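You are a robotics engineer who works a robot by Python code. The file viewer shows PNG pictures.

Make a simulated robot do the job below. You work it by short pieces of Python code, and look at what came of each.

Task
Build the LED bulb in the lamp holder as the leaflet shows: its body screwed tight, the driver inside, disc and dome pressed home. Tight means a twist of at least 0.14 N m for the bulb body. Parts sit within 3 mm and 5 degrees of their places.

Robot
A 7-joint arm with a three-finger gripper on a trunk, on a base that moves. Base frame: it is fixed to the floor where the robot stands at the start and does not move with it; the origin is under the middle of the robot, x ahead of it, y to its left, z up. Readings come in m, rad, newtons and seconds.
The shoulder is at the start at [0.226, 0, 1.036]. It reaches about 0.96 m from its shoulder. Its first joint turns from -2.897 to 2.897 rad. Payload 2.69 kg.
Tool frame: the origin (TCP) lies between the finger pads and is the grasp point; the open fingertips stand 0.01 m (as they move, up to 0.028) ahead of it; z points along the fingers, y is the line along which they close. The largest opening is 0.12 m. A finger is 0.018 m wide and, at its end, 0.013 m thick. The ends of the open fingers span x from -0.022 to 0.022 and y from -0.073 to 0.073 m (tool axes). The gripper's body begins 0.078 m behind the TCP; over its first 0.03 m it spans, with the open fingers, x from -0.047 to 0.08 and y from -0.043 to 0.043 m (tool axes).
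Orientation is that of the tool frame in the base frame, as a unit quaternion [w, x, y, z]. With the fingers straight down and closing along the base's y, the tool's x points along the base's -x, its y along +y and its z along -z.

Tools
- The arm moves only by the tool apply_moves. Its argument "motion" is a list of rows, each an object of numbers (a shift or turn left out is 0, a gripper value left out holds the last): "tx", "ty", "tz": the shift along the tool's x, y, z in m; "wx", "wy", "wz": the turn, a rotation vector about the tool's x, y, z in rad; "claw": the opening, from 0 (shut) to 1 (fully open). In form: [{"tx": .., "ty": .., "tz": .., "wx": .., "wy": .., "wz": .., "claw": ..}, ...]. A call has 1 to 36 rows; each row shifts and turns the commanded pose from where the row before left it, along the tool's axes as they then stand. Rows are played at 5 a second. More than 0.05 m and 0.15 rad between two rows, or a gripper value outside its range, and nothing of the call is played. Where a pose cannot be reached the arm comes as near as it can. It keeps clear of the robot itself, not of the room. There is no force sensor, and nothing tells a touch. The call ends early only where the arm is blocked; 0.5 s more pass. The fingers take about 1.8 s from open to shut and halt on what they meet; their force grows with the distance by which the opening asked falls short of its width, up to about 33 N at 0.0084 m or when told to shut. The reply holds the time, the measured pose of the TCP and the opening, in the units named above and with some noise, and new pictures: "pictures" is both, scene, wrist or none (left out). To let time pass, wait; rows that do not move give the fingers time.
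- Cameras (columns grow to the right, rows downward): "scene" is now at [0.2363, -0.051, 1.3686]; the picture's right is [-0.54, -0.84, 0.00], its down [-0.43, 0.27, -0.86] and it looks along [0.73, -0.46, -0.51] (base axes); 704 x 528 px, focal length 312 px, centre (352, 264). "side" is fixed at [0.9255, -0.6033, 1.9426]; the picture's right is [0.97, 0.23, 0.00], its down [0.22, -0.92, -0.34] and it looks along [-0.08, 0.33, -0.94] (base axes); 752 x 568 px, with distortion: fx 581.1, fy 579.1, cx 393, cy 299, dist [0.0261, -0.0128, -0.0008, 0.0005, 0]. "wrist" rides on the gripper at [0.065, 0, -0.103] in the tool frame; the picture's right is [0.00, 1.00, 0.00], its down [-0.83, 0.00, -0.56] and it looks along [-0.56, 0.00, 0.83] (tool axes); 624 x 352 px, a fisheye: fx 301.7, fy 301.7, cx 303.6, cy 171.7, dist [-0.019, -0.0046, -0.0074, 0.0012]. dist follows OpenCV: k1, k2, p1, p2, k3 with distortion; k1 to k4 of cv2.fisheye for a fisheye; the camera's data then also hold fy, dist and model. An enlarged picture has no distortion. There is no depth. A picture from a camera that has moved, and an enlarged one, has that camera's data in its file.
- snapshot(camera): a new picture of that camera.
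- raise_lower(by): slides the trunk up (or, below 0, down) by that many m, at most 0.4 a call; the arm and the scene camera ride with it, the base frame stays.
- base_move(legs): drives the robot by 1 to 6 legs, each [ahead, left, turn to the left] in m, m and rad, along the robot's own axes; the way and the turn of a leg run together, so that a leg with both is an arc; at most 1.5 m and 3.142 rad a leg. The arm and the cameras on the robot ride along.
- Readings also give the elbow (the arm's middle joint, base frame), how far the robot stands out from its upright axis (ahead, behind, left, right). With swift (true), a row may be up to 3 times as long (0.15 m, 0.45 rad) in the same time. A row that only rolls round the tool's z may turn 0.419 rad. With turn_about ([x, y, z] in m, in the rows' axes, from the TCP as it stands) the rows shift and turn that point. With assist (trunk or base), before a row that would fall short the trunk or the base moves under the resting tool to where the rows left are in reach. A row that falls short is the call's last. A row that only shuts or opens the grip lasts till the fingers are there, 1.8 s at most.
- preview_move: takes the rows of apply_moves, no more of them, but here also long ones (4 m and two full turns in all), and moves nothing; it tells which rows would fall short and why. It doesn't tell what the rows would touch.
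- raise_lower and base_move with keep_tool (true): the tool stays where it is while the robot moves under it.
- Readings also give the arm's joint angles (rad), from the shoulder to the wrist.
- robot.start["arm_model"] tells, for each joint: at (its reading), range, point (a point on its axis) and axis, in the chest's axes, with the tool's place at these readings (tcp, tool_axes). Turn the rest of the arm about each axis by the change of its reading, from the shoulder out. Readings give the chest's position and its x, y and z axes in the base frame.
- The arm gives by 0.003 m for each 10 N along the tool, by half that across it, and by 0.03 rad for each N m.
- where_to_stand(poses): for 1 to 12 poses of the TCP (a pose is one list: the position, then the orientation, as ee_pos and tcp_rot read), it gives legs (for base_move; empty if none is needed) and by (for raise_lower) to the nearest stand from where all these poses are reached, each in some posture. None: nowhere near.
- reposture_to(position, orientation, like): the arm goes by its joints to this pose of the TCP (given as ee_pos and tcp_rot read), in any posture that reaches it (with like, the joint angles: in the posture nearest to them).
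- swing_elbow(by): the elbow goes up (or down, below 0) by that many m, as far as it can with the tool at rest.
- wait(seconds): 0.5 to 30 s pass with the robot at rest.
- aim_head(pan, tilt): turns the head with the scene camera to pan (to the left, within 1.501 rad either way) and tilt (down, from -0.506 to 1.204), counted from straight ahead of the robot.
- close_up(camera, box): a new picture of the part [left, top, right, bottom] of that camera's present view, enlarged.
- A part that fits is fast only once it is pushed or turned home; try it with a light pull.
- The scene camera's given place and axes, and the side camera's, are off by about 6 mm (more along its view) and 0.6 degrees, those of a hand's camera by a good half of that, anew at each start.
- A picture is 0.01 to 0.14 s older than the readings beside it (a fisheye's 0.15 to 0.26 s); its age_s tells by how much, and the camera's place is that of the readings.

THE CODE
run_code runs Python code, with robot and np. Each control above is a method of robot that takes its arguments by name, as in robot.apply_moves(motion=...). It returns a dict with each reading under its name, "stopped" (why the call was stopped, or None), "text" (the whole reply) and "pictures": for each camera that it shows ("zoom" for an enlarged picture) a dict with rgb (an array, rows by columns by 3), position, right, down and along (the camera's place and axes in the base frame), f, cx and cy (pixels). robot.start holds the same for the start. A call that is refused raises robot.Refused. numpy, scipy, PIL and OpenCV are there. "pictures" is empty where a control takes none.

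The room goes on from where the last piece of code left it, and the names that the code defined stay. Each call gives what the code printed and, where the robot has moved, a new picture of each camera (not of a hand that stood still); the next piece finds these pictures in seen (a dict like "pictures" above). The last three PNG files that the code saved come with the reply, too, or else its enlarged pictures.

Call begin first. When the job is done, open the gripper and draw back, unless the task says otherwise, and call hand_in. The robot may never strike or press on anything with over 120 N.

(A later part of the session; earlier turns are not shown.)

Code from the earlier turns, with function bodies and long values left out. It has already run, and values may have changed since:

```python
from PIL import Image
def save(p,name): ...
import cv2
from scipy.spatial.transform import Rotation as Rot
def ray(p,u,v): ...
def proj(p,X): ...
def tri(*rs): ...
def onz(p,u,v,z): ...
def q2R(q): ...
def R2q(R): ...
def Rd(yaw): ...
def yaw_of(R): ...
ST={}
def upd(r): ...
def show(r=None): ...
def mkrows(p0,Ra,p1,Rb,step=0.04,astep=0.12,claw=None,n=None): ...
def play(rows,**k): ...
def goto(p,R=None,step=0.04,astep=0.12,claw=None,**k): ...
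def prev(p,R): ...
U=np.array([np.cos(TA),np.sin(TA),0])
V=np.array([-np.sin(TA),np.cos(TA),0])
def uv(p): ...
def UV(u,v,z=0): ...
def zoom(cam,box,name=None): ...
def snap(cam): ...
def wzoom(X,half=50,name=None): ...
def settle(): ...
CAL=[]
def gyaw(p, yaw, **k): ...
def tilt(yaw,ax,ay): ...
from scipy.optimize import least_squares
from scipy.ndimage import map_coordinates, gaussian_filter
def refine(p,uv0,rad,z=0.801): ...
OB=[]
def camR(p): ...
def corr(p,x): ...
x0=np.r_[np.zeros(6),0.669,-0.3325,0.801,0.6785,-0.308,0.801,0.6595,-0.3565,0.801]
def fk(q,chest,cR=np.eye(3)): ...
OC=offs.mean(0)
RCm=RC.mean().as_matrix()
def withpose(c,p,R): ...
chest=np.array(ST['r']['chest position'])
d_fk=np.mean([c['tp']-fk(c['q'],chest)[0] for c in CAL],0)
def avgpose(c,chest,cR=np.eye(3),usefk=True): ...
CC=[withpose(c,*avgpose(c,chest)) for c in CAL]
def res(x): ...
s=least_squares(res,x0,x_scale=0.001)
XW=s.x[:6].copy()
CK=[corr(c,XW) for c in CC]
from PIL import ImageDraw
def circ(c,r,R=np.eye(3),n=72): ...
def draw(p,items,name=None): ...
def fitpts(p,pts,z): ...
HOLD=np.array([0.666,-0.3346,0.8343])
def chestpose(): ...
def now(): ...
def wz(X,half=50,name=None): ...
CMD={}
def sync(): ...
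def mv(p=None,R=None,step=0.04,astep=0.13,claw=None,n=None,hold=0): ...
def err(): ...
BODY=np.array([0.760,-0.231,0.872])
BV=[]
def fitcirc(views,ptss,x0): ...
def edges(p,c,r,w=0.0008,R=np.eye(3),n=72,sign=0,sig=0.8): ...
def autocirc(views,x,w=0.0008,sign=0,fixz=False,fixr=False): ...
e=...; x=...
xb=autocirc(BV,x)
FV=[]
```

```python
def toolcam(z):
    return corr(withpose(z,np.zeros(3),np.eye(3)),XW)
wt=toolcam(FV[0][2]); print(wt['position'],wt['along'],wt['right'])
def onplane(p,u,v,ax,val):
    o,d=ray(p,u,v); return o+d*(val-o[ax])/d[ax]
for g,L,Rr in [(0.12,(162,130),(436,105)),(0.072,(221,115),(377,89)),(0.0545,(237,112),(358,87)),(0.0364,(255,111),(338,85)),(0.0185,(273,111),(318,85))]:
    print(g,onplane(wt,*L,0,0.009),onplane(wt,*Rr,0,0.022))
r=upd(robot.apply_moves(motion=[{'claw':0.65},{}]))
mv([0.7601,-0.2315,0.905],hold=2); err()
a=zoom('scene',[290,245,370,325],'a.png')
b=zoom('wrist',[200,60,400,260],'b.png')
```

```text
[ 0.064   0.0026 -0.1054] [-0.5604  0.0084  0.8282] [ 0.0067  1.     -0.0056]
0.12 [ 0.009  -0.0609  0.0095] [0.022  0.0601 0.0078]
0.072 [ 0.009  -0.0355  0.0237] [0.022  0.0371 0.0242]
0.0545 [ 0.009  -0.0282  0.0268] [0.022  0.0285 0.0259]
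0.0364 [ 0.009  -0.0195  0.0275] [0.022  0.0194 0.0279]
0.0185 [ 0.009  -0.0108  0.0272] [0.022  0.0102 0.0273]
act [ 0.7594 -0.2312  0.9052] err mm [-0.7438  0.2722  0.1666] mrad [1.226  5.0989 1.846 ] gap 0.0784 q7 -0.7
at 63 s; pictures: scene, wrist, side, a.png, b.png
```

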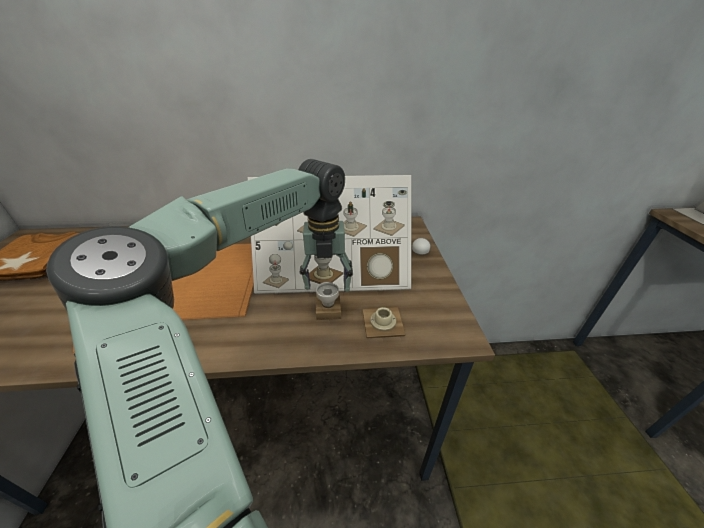

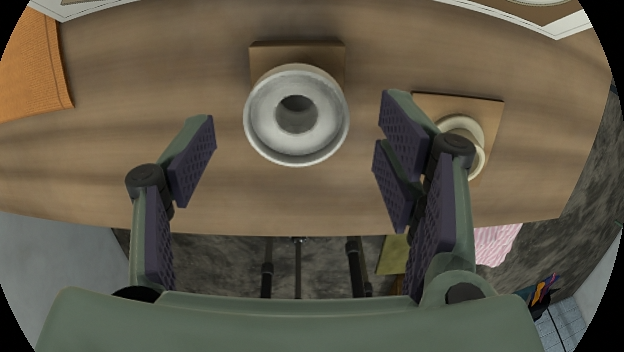

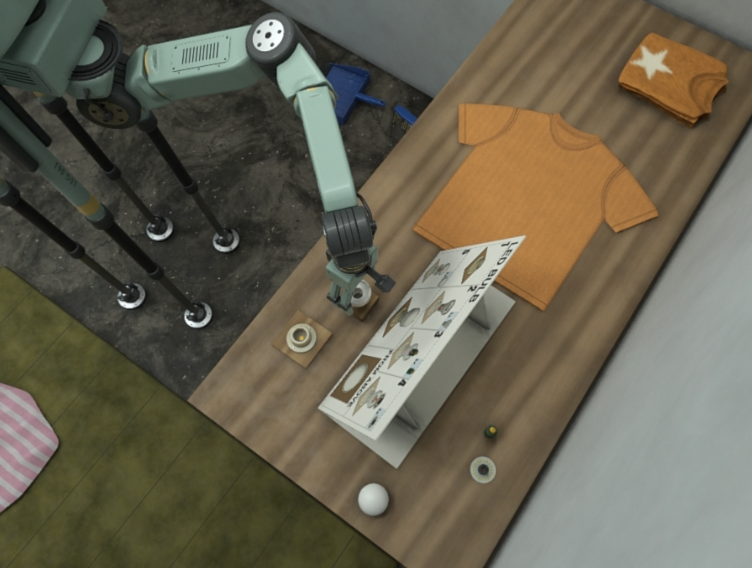

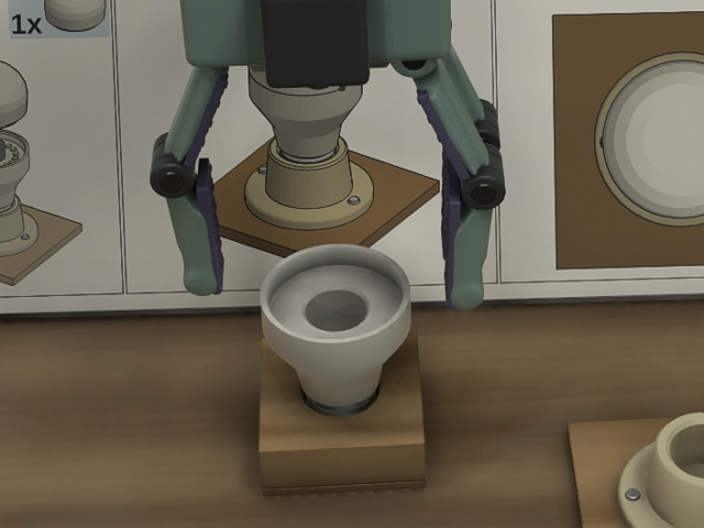

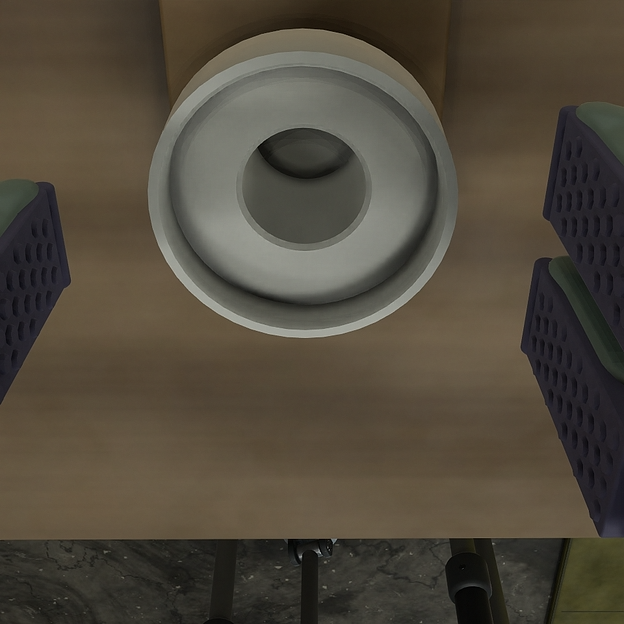

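```python
mv([0.7604,-0.2315,0.877],step=0.01,hold=2); err()
def grip(w,hold=2):
    r=upd(robot.apply_moves(motion=[{'claw':float(np.clip(w/0.12,0,1))}]+[{} for i in range(hold)])); print('asked',w,'gap',r['finger_gap'],r['stopped']); return r
grip(0.060); grip(0.053); grip(0.048); err()
a=zoom('scene',[290,245,370,325],'a.png')
b=wz([0.7601,-0.2315,0.871],90,'b.png')
print(autocirc([b],[0.7601,-0.2315,0.871,0.0272],fixr=True))
```

```text
act [ 0.7601 -0.2318  0.877 ] err mm [-0.259 -0.296  0.037] mrad [2.1448 6.0114 1.5046] gap 0.0784 q7 -0.71
asked 0.06 gap 0.0603 None
asked 0.053 gap 0.0532 None
asked 0.048 gap 0.053 None
act [ 0.7602 -0.2318  0.8771] err mm [-0.2495 -0.2585  0.1249] mrad [2.1938 5.9297 1.5106] gap 0.053 q7 -0.71
(array([ 0.7599, -0.232 ,  0.8714,  0.0272]), np.float64(0.03472033376222469), 72)
at 68 s; pictures: scene, wrist, side, a.png, b.png
```

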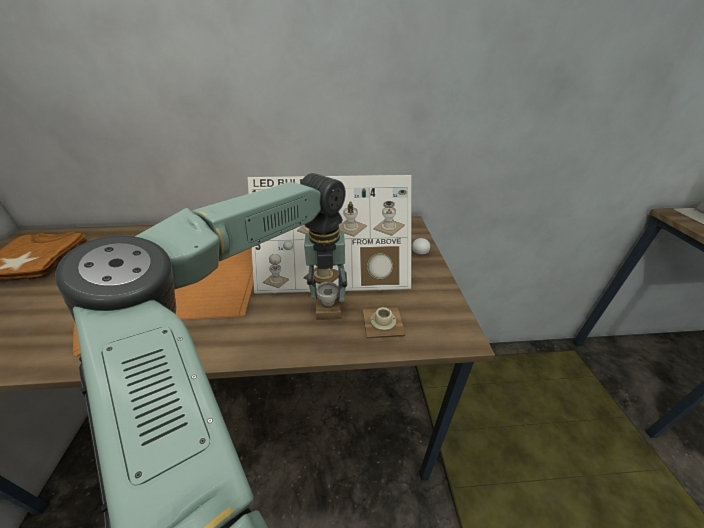

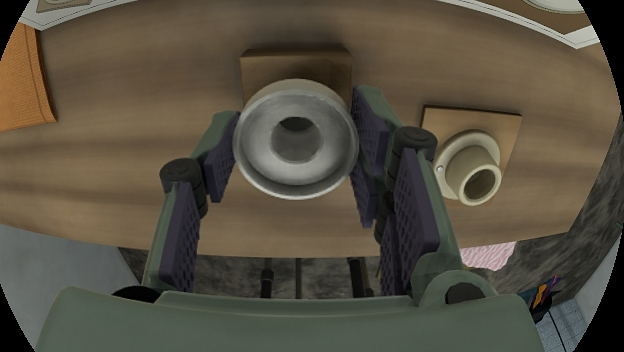

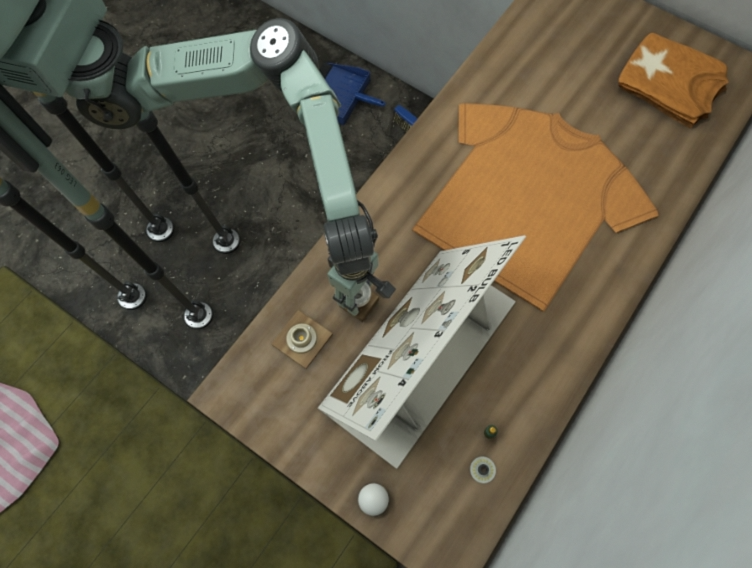

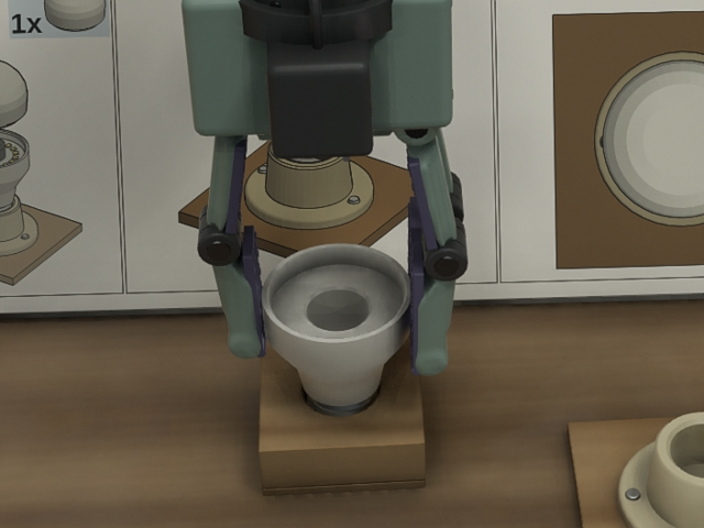

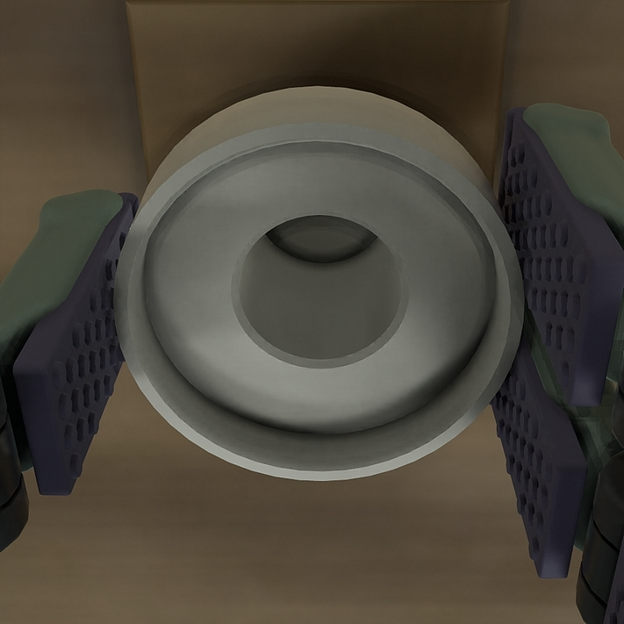

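```python
mv([0.7604,-0.2315,0.887],step=0.005,hold=1)
a=zoom('scene',[290,245,370,325],'a.png')
mv([0.7604,-0.2315,0.93],step=0.01,hold=2); err()
b=zoom('scene',[290,245,370,325],'b.png')
def inhand(x,half=90,name=None,sign=0,w=0.0012):
    z=wz(CMD['p']+CMD['R']@np.array(x[:3]),half,name); t=toolcam(z)
    return autocirc([t],x,fixr=True,w=w,sign=sign),t
print(inhand([0,0,0.0057,0.0272],name='c.png')[0])
```

```text
act [ 0.7596 -0.2325  0.9294] err mm [-0.8412 -0.9884 -0.5575] mrad [1.4867 5.6142 1.2158] gap 0.053 q7 -0.689
(array([-0.0002,  0.0003,  0.0059,  0.0272]), np.float64(0.048980562020474114), 72)
at 70 s; pictures: scene, wrist, side, a.png, b.png, c.png
```

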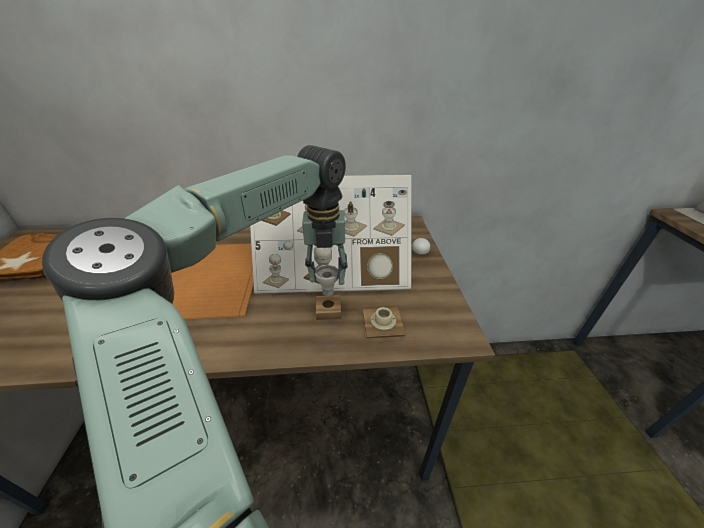

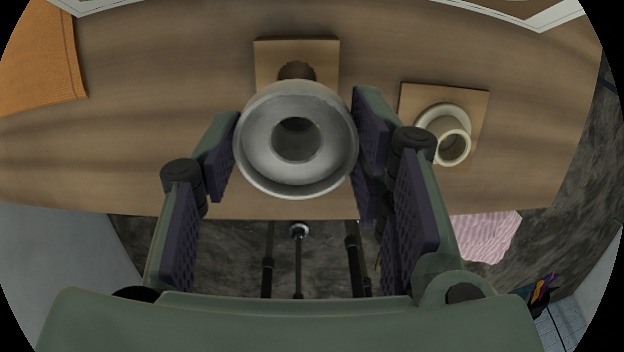

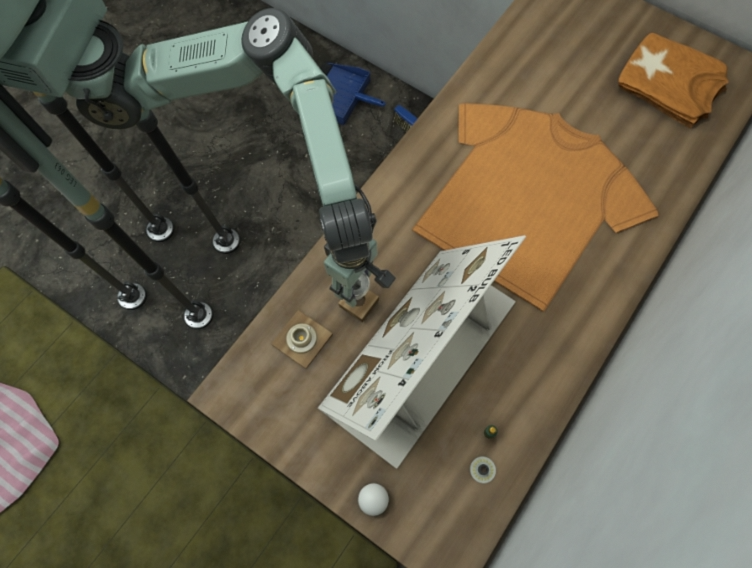

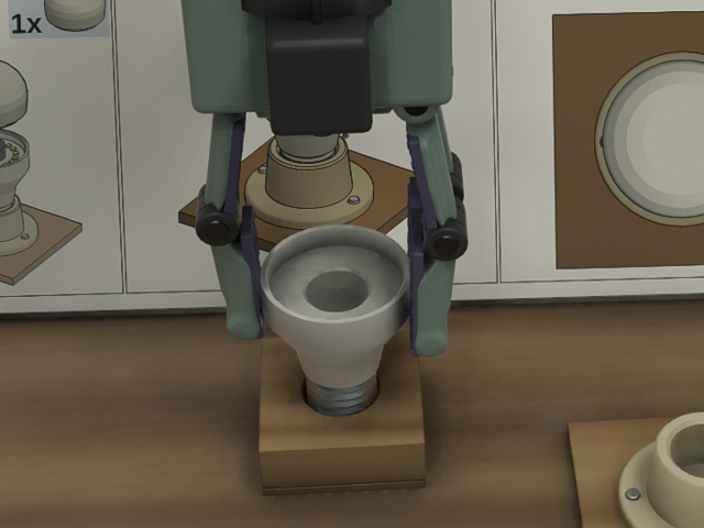

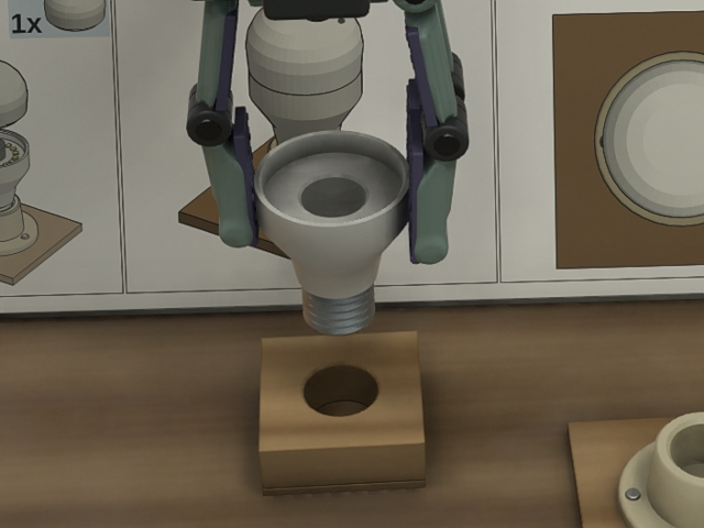

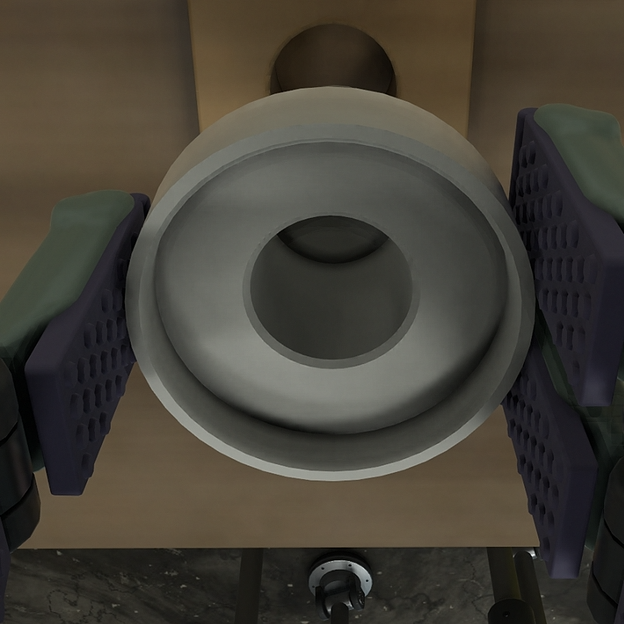

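```python
mv([HOLD[0],HOLD[1],0.93],Rd(np.radians(203)),step=0.02)
mv([HOLD[0],HOLD[1],0.93],Rd(np.radians(255)))
mv([HOLD[0],HOLD[1],0.914],step=0.01,hold=3); err(); show()
SB=[355,280,415,340]
a=zoom('scene',SB,'a.png')
b=zoom('side',[250,285,350,375],'b.png')
```

```text
act [ 0.665  -0.3355  0.9129] err mm [-1.0288 -0.9148 -1.1266] mrad [ 0.7754  2.6655 -1.1835] gap 0.053 q7 -2.688
t 74.7 p [0.6655, -0.3347, 0.9125] yaw -105.1 zax [-0.004  0.002 -1.   ] gap 0.053 
   q [-0.14, 1.929, 1.646, 1.545, 1.208, 1.51, -2.688] elb [0.565, 0.0134, 1.1607] stop None
at 75 s; pictures: scene, wrist, side, a.png, b.png
```

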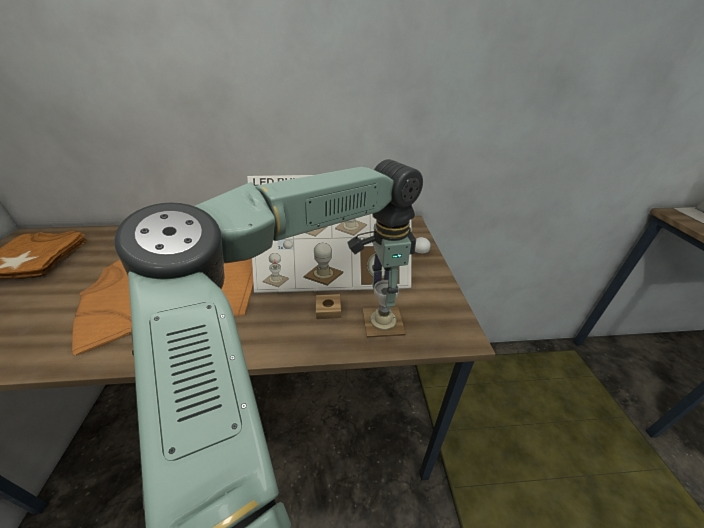

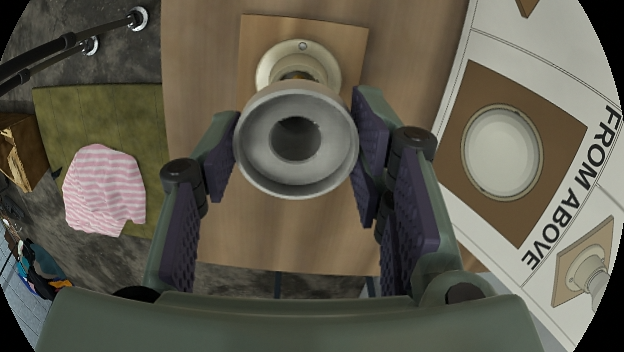

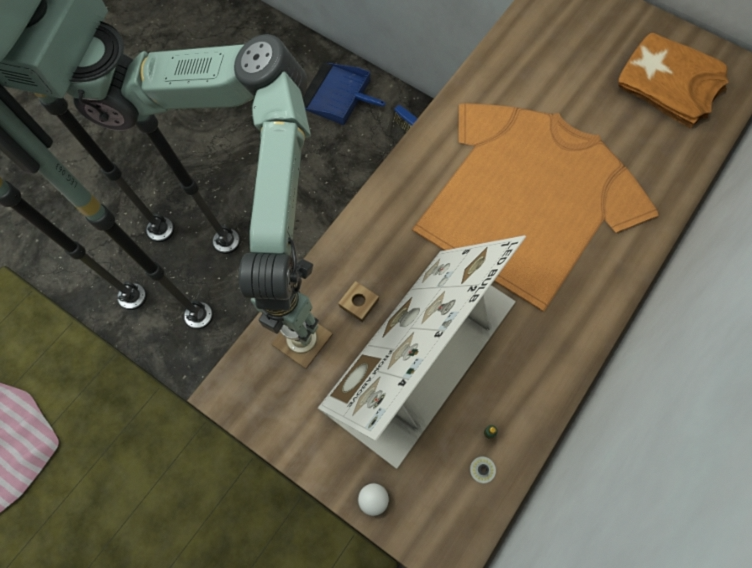

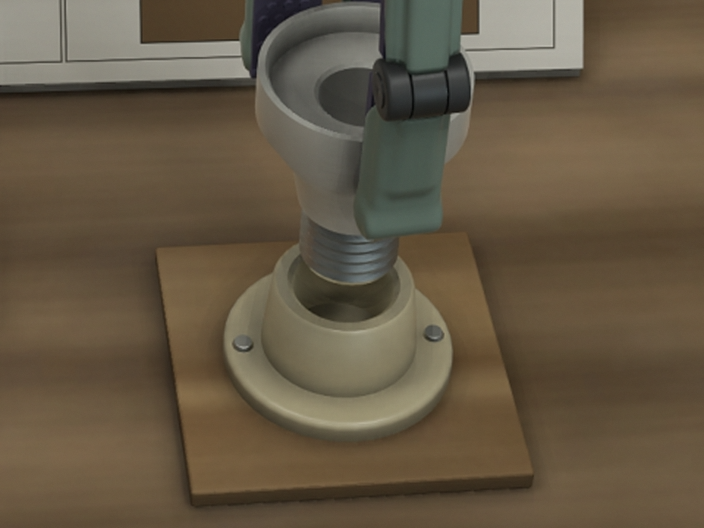

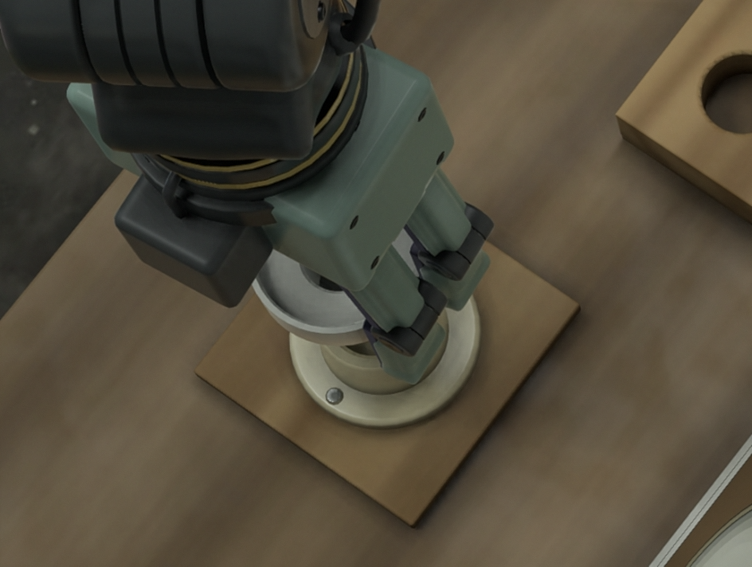

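```python
CMD['p']=CMD['p']+[-0.0006,-0.0004,0]; CMD['R']=Rot.from_rotvec([0.0015,0.004,0]).as_matrix()@CMD['R']
YAW=np.radians(255)
ims=[]
for z in (0.904,0.899,0.896,0.893):
    mv([HOLD[0],HOLD[1],z],Rd(YAW),step=0.003,hold=2); err()
    ims.append(zoom('scene',SB)['rgb'][:,130:570]); print(inhand([0,0,0.0057,0.0272])[0][0])
Image.fromarray(np.hstack(ims)).save('a.png')
```

```text
act [ 0.6646 -0.3349  0.9033] err mm [-1.3799 -0.2771 -0.7176] mrad [ 1.55    3.0978 -1.4692] gap 0.053 q7 -2.693
[-0.0002  0.0003  0.0059  0.0272]
act [ 0.6643 -0.3356  0.8987] err mm [-1.7349 -1.0405 -0.2595] mrad [ 0.4362  2.5208 -2.2305] gap 0.053 q7 -2.695
[-0.0002  0.0003  0.0058  0.0272]
act [ 0.6646 -0.3354  0.8952] err mm [-1.3977 -0.8315 -0.7538] mrad [ 0.8898  2.3798 -1.3874] gap 0.053 q7 -2.697
[-0.0002  0.0003  0.0059  0.0272]
act [ 0.6652 -0.3351  0.8948] err mm [-0.804  -0.5003  1.8401] mrad [ 1.4144  2.2456 -1.7892] gap 0.053 q7 -2.697
[-0.0001  0.0003  0.006   0.0272]
at 79 s; pictures: scene, wrist, side, a.png
```

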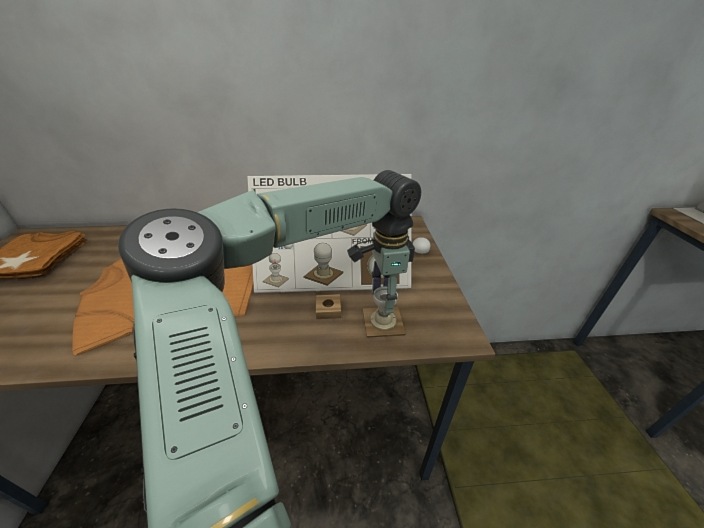

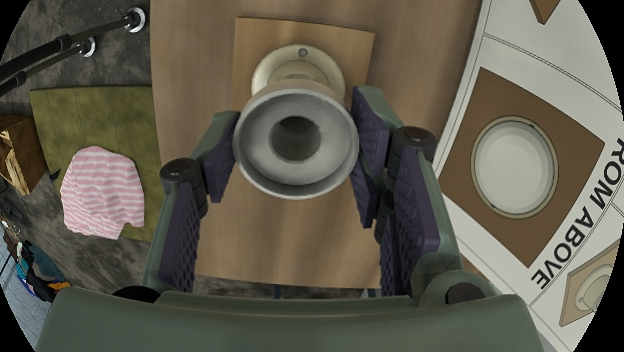

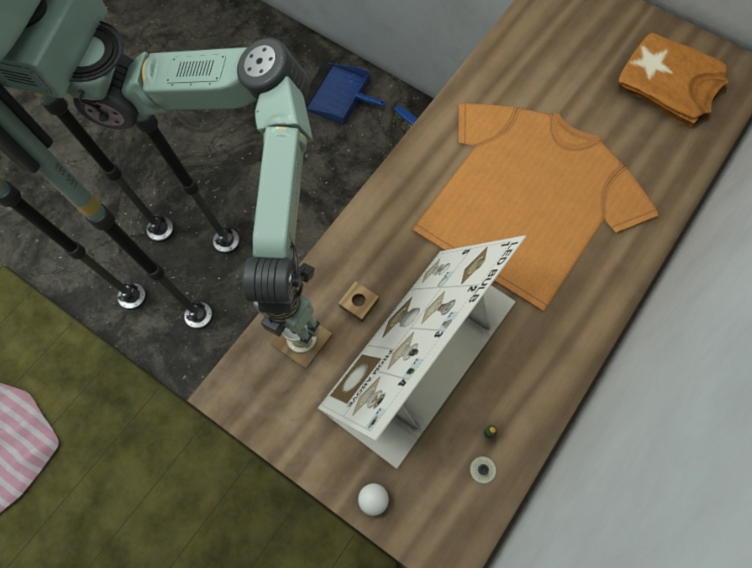

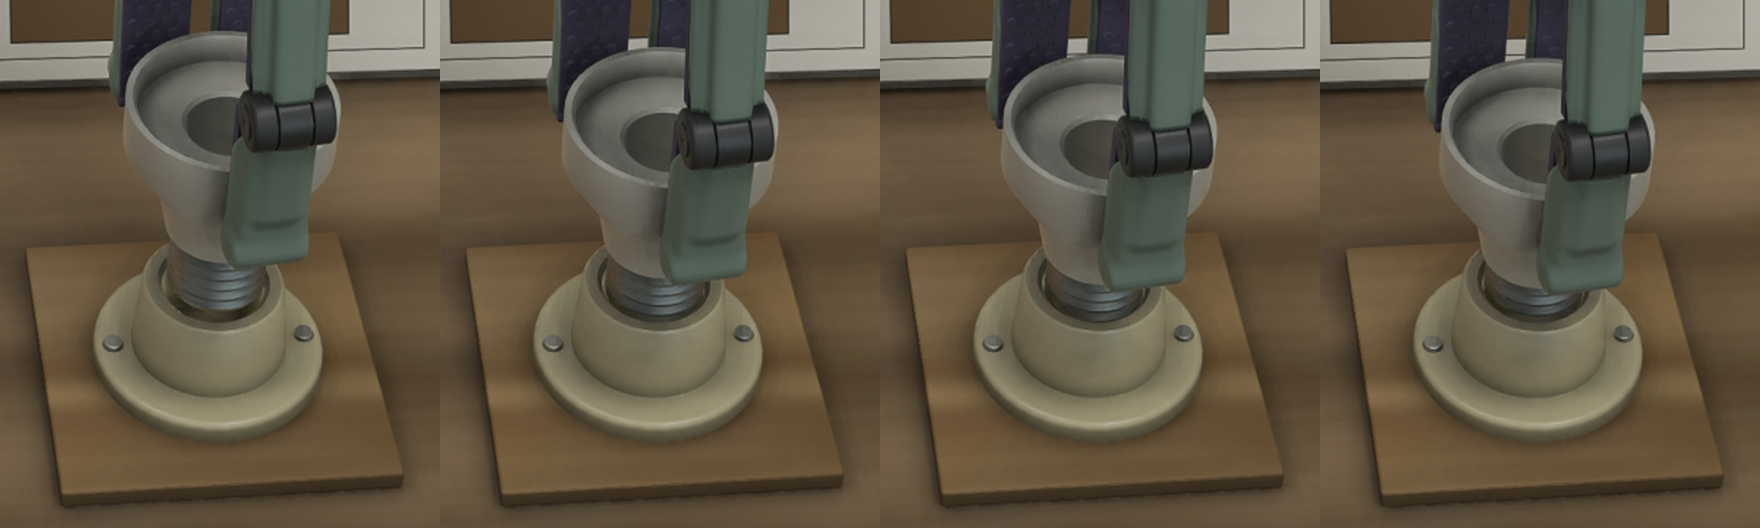

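```python
SA=np.array([0.6755,-0.3102,0.8115]);SBs=np.array([0.6564,-0.359,0.8115])
def plate(i,j): return np.array([HOLD[0],HOLD[1],0.8052])+0.045*(i*U+j*V)
z=zoom('scene',SB)
F3=[SA,SBs,plate(1,1),plate(1,-1),plate(-1,-1),plate(-1,1)]; F2=[(242.5,343),(433,333),(157,249),(467,233),(532,475),(192,495)]
def res(x): return np.r_[(proj(corr(z,x),F3)-F2).ravel(),x[:3]/0.006,x[3:]/0.01]
s=least_squares(res,np.zeros(6),x_scale=0.001); XS=s.x; print(XS,s.fun.round(1))
def sz(box=None,name=None): return corr(zoom('scene',box or SB,name),XS)
def rimz(z0,p=None):
    p=p or sz(); x=np.array([HOLD[0],HOLD[1],z0,0.0272])
    g=gaussian_filter(p['rgb'].astype(float).mean(2),0.7); best=[]
    for dz in np.arange(-0.004,0.004,0.0001):
        for dv in np.arange(-0.001,0.0011,0.00025):
            c=np.array([HOLD[0],HOLD[1],z0+dz])+dv*V; S=[]
            for rr in (0.0245,0.0263,0.0281):
                q=proj(p,circ(c,rr)); S.append(map_coordinates(g,[q[:,1],q[:,0]],order=1,mode='nearest'))
            best.append((np.clip(np.minimum(S[1]-S[0],S[1]-S[2]),0,25).mean(),z0+dz,dv))
    return max(best),p
(b,p)=rimz(0.8888); print(b); ZB=b[1]
ims=[]
ZC=0.893
for k in range(3):
    YAW-=np.radians(100); ZC-=0.0006
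    mv([HOLD[0]+0.0006,HOLD[1]+0.0003,ZC],Rd(YAW),astep=0.13,hold=2); pa,Ra=err()
    b,p=rimz(ZB-0.001); ZB=b[1]; ih=inhand([0,0,0.0057,0.0272])[0][0]; print(np.degrees(YAW),'rim z',b,ih); ims.append(p['rgb'][:,130:570])
    ZC=min(ZC,ZB+ih[2]-0.0012)
Image.fromarray(np.hstack(ims)).save('a.png')
```

```text
[-0.0003 -0.0024 -0.0105  0.0082  0.0066  0.0028] [ 0.2  3.  -0.3  1.4 -0.4 -1.2  0.3 -1.   0.8 -0.7 -0.7 -1.5 -0.  -0.4
 -1.8  0.8  0.7  0.3]
(np.float64(11.162520444177128), np.float64(0.8893), np.float64(-0.001))
act [ 0.6661 -0.3345  0.8933] err mm [-0.5299 -0.246   0.9114] mrad [ 1.302  -3.6784  3.8303] gap 0.053 q7 -0.988
155.00000000000003 rim z (np.float64(10.39640616250046), np.float64(0.8889), np.float64(0.0)) [0.     0.0003 0.0058 0.0272]
act [ 0.666  -0.3348  0.8922] err mm [-0.5928 -0.5267  0.4298] mrad [-3.9737  1.3051 -0.3698] gap 0.053 q7 0.75
55.00000000000003 rim z (np.float64(5.50246165714053), np.float64(0.8866), np.float64(0.00025)) [0.0001 0.0003 0.0058 0.0272]
act [ 0.6658 -0.335   0.8919] err mm [-0.7993 -0.6988  1.3797] mrad [-1.1321 -0.3598  1.9406] gap 0.053 q7 2.484
-44.99999999999997 rim z (np.float64(13.00707087800058), np.float64(0.8868), np.float64(0.0)) [-0.      0.0003  0.0059  0.0272]
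at 89 s; pictures: scene, wrist, side, a.png
```

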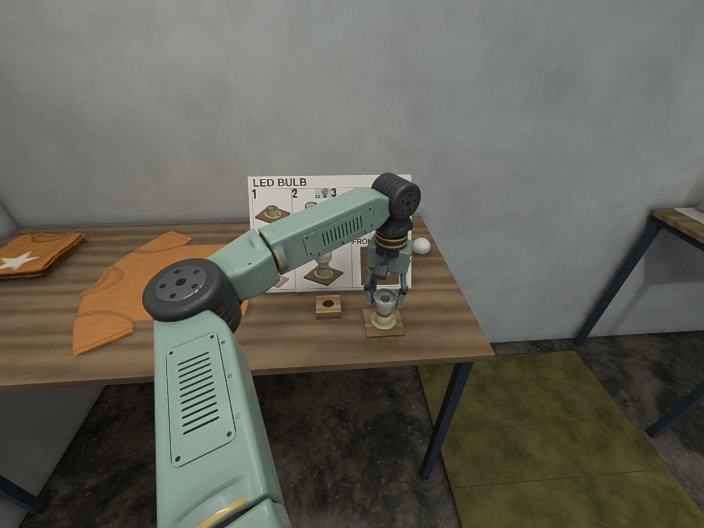

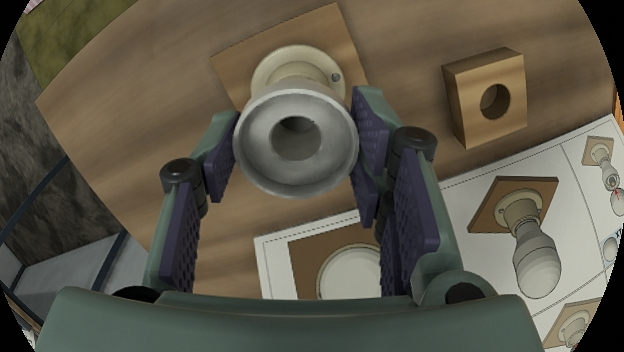

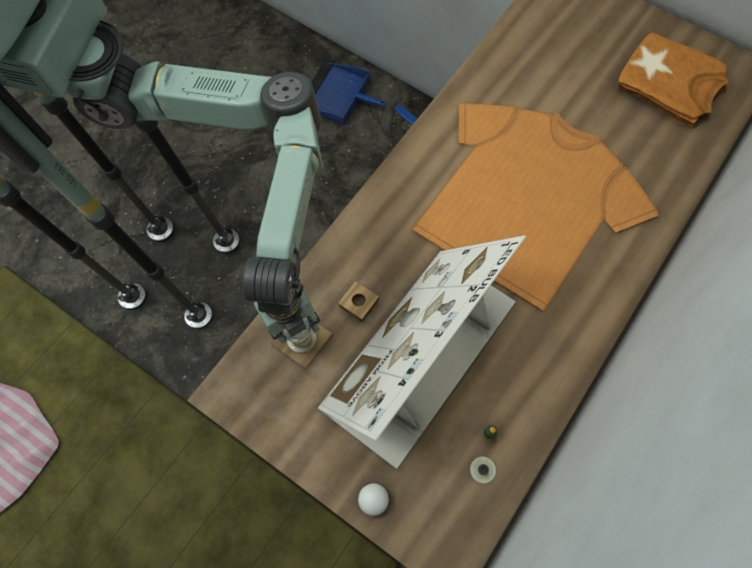

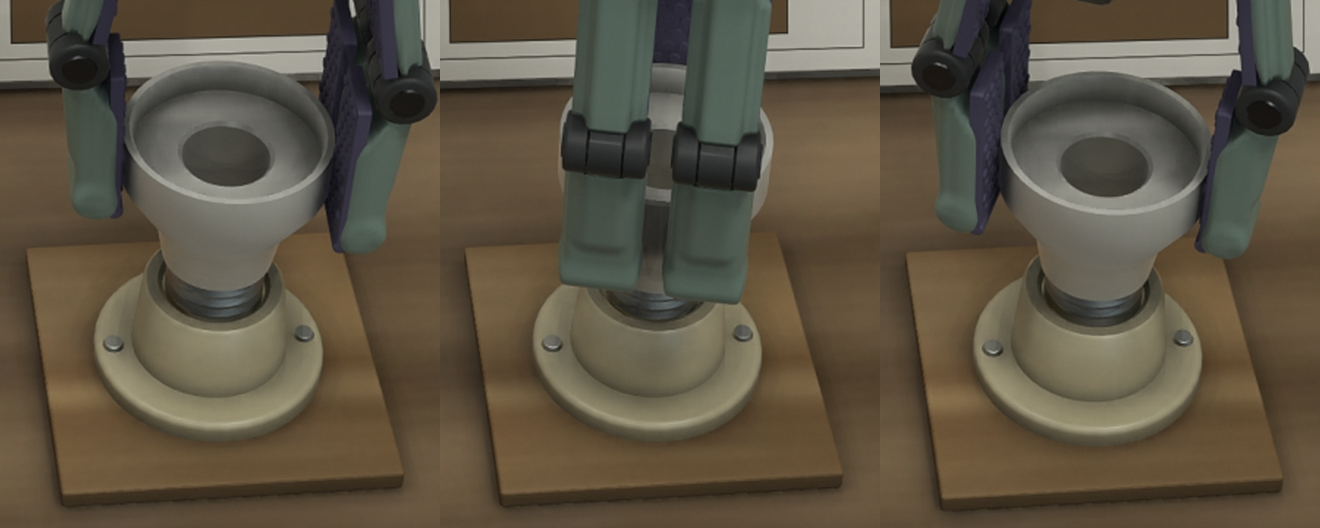

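```python
HX=HOLD[:2]+[0.0006,0.0003]
def turnto(yaw,z,astep=0.13,hold=2):
    global YAW
    n=int(np.ceil(abs(yaw-YAW)/2.0)) or 1; rows=[]; pa,Ra=CMD['p'],CMD['R']; z0=pa[2]
    for i in range(1,n+1):
        pb=np.r_[HX,z0+(z-z0)*i/n]; Rb=Rd(YAW+(yaw-YAW)*i/n); rows+=mkrows(pa,Ra,pb,Rb,0.01,astep); pa,Ra=pb,Rb
    r=play(rows+[{} for i in range(hold)]); YAW=yaw
    if r['stopped']: sync()
    else: CMD['p'],CMD['R']=pa,Ra
    return r
def rewind(z):
    grip(0.075,0)
    turnto(np.radians(258),z,astep=0.14)
grip(0.075,1); b,p=rimz(ZB); print('free',b); ZB=b[1]; save(p,'b.png')
rewind(0.8917); err(); grip(0.056,0); grip(0.0512); 
ims=[]
for k,d in enumerate((100,100,100)):
    turnto(YAW-np.radians(d),CMD['p'][2]-0.0036*d/360); err()
    b,p=rimz(ZB-0.001); ZB=b[1]; ih=inhand([0,0,0.0057,0.0272])[0][0]; print(np.degrees(YAW),'rim z',b,ih); ims.append(p['rgb'][:,130:570])
Image.fromarray(np.hstack(ims)).save('a.png')
```

```text
asked 0.075 gap 0.0749 None
free (np.float64(15.371761066916427), np.float64(0.8866), np.float64(-0.00025))
asked 0.075 gap 0.0749 None
act [ 0.6654 -0.335   0.892 ] err mm [-1.2049 -0.6759  0.3338] mrad [ 4.5254 -1.9695  6.8236] gap 0.0749 q7 -2.763
asked 0.056 gap 0.056 None
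asked 0.0512 gap 0.0531 None
act [ 0.6656 -0.3347  0.8909] err mm [-0.9571 -0.3668  0.1834] mrad [ 2.8061 -4.751   0.0141] gap 0.0531 q7 -1.038
158.0 rim z (np.float64(12.474641060074381), np.float64(0.8858), np.float64(0.0)) [0.0002 0.0001 0.0055 0.0272]
act [ 0.6659 -0.3348  0.8894] err mm [-0.693  -0.4613 -0.2649] mrad [-0.852  -2.7971  3.1099] gap 0.0527 q7 0.691
57.99999999999999 rim z (np.float64(4.991857851734939), np.float64(0.8844000000000001), np.float64(-0.00075)) [0.     0.0001 0.0054 0.0272]
act [ 0.6648 -0.3352  0.888 ] err mm [-1.7735 -0.916  -0.7275] mrad [-2.0081 -0.3087  1.4253] gap 0.0531 q7 2.431
-42.00000000000001 rim z (np.float64(13.29058904249153), np.float64(0.8837), np.float64(-0.00025)) [-0.      0.0001  0.0054  0.0272]
at 110 s; pictures: scene, wrist, side, b.png, a.png
```

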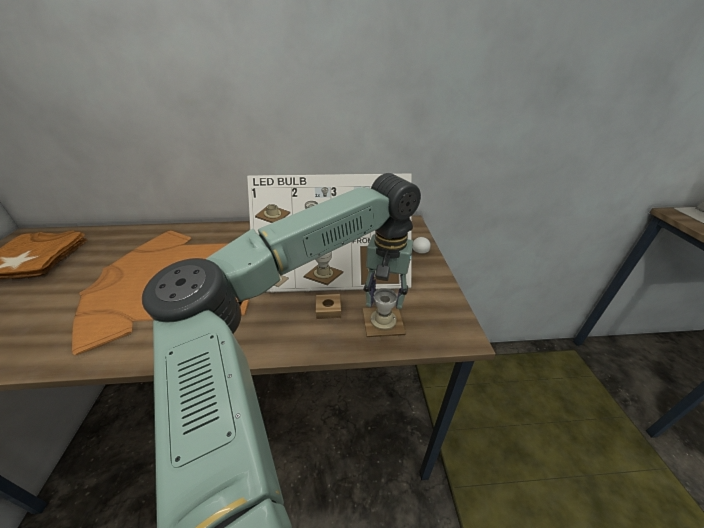

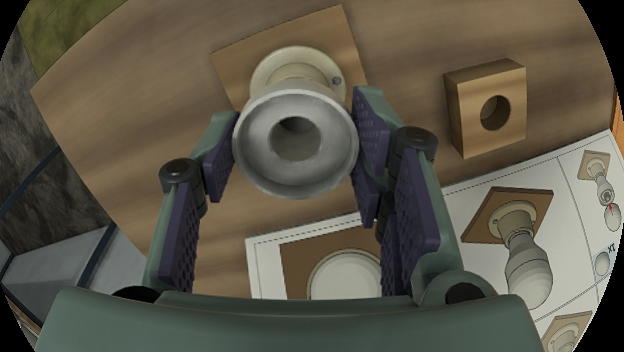

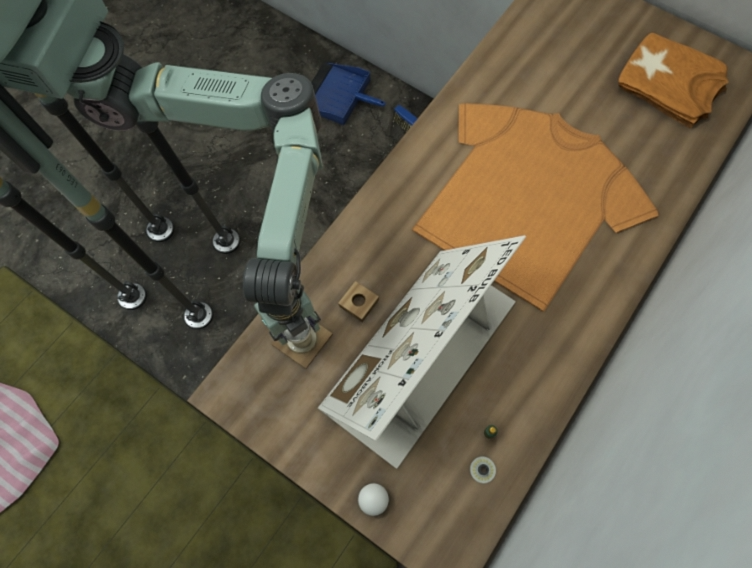

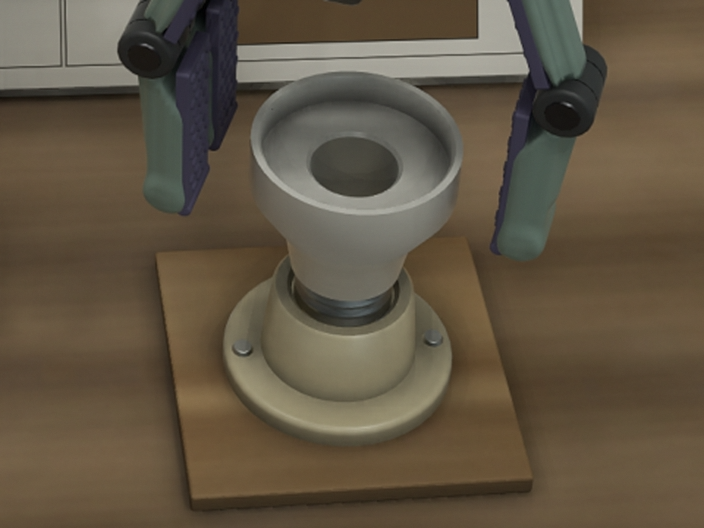

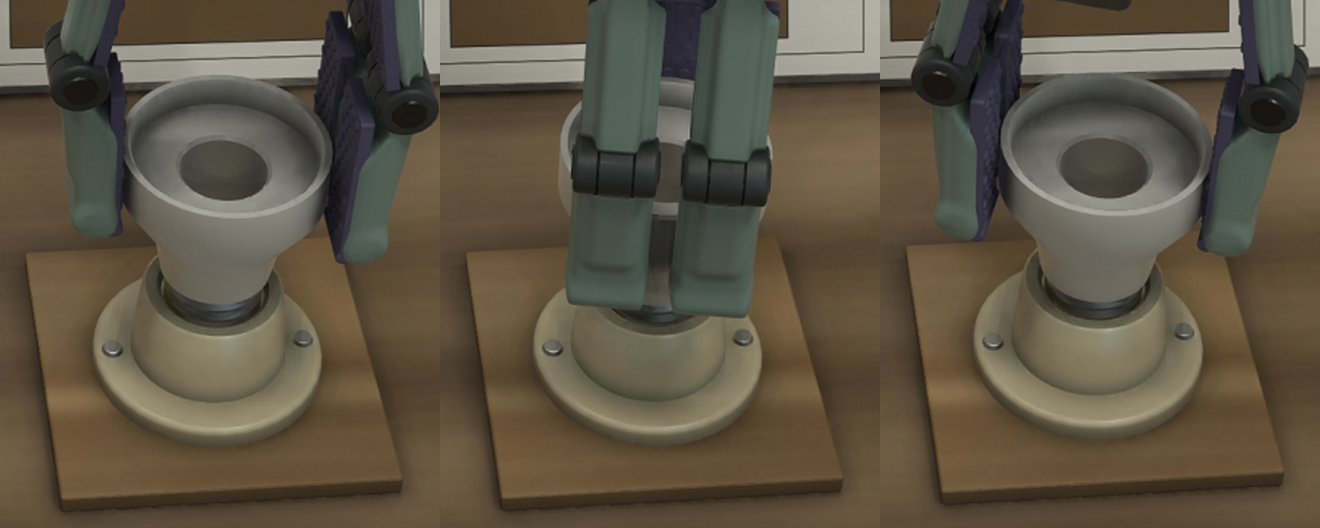

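```python
REF=corr(z,XS)
def szr():
    p=sz(); g=cv2.cvtColor(p['rgb'],cv2.COLOR_RGB2GRAY); T=cv2.cvtColor(REF['rgb'],cv2.COLOR_RGB2GRAY)[385:515,180:545]
    M=cv2.matchTemplate(g,T,cv2.TM_CCOEFF_NORMED); i,j=np.unravel_index(M.argmax(),M.shape)
    sub=lambda a,b,c:0.5*(a-c)/(a-2*b+c)
    dy=i+(sub(*M[i-1:i+2,j]) if 0<i<M.shape[0]-1 else 0)-385; dx=j+sub(*M[i,j-1:j+2])-180
    X=plate(-0.9,0); e=proj(REF,X)[0]+[dx,dy]-proj(p,X)[0]
    p['cx']+=e[0];p['cy']+=e[1]; return p
b,p=rimz(ZB,szr()); print(b); ZB=b[1]
rewind(ZB+0.0052); err(); grip(0.056,0); grip(0.0512); 
ims=[]
for k,d in enumerate((70,50,60,70,50)):
    turnto(YAW-np.radians(d),CMD['p'][2]-0.0036*d/360); err()
    b,p=rimz(ZB-0.0005,szr()); ZB=b[1]; ih=inhand([0,0,0.0057,0.0272])[0][0]; print(np.degrees(YAW),'rim z',b,ih); ims.append(p['rgb'][:,130:570])
Image.fromarray(np.hstack([ims[1],ims[3],ims[4]])).save('a.png')
```

```text
(np.float64(13.249993663864148), np.float64(0.8837), np.float64(-0.00025))
asked 0.075 gap 0.0745 None
act [ 0.6654 -0.3348  0.8868] err mm [-1.1575 -0.4703 -2.0687] mrad [ 1.2864 -1.9162  6.797 ] gap 0.0745 q7 -2.768
asked 0.056 gap 0.0557 None
asked 0.0512 gap 0.0527 None
act [ 0.6657 -0.3341  0.887 ] err mm [-0.854   0.1538 -1.2478] mrad [ 0.0094 -3.1672  1.8776] gap 0.0527 q7 -1.562
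187.99999999999997 rim z (np.float64(13.543041460389649), np.float64(0.8828000000000001), np.float64(-0.00025)) [0.0002 0.0002 0.0045 0.0272]
act [ 0.6662 -0.3342  0.886 ] err mm [-0.41    0.141  -1.7378] mrad [-2.3974 -2.5085  0.4665] gap 0.0527 q7 -0.696
138.0 rim z (np.float64(14.561731604259737), np.float64(0.8825000000000002), np.float64(0.0)) [0.0002 0.0002 0.0045 0.0272]
act [ 0.6662 -0.3346  0.8855] err mm [-0.3598 -0.258  -1.5599] mrad [-1.0373 -4.5095  3.9783] gap 0.0527 q7 0.342
78.0 rim z (np.float64(8.477058705256944), np.float64(0.8812000000000002), np.float64(-0.0005)) [-0.0001  0.0002  0.0042  0.0272]
act [ 0.666  -0.3356  0.8841] err mm [-0.5628 -1.2989 -2.3153] mrad [0.2797 0.3329 0.3615] gap 0.0527 q7 1.562
7.999999999999998 rim z (np.float64(8.699201324168952), np.float64(0.8806000000000003), np.float64(0.0005)) [-0.0012 -0.0003  0.0073  0.0272]
act [ 0.6661 -0.3354  0.8828] err mm [-0.5047 -1.0924 -3.1423] mrad [2.4643 1.3094 6.9018] gap 0.0527 q7 2.428
-42.0 rim z (np.float64(13.476231216135382), np.float64(0.8808000000000004), np.float64(-0.00025)) [-0.0012 -0.0004  0.0068  0.0272]
at 133 s; pictures: scene, wrist, side, a.png
```

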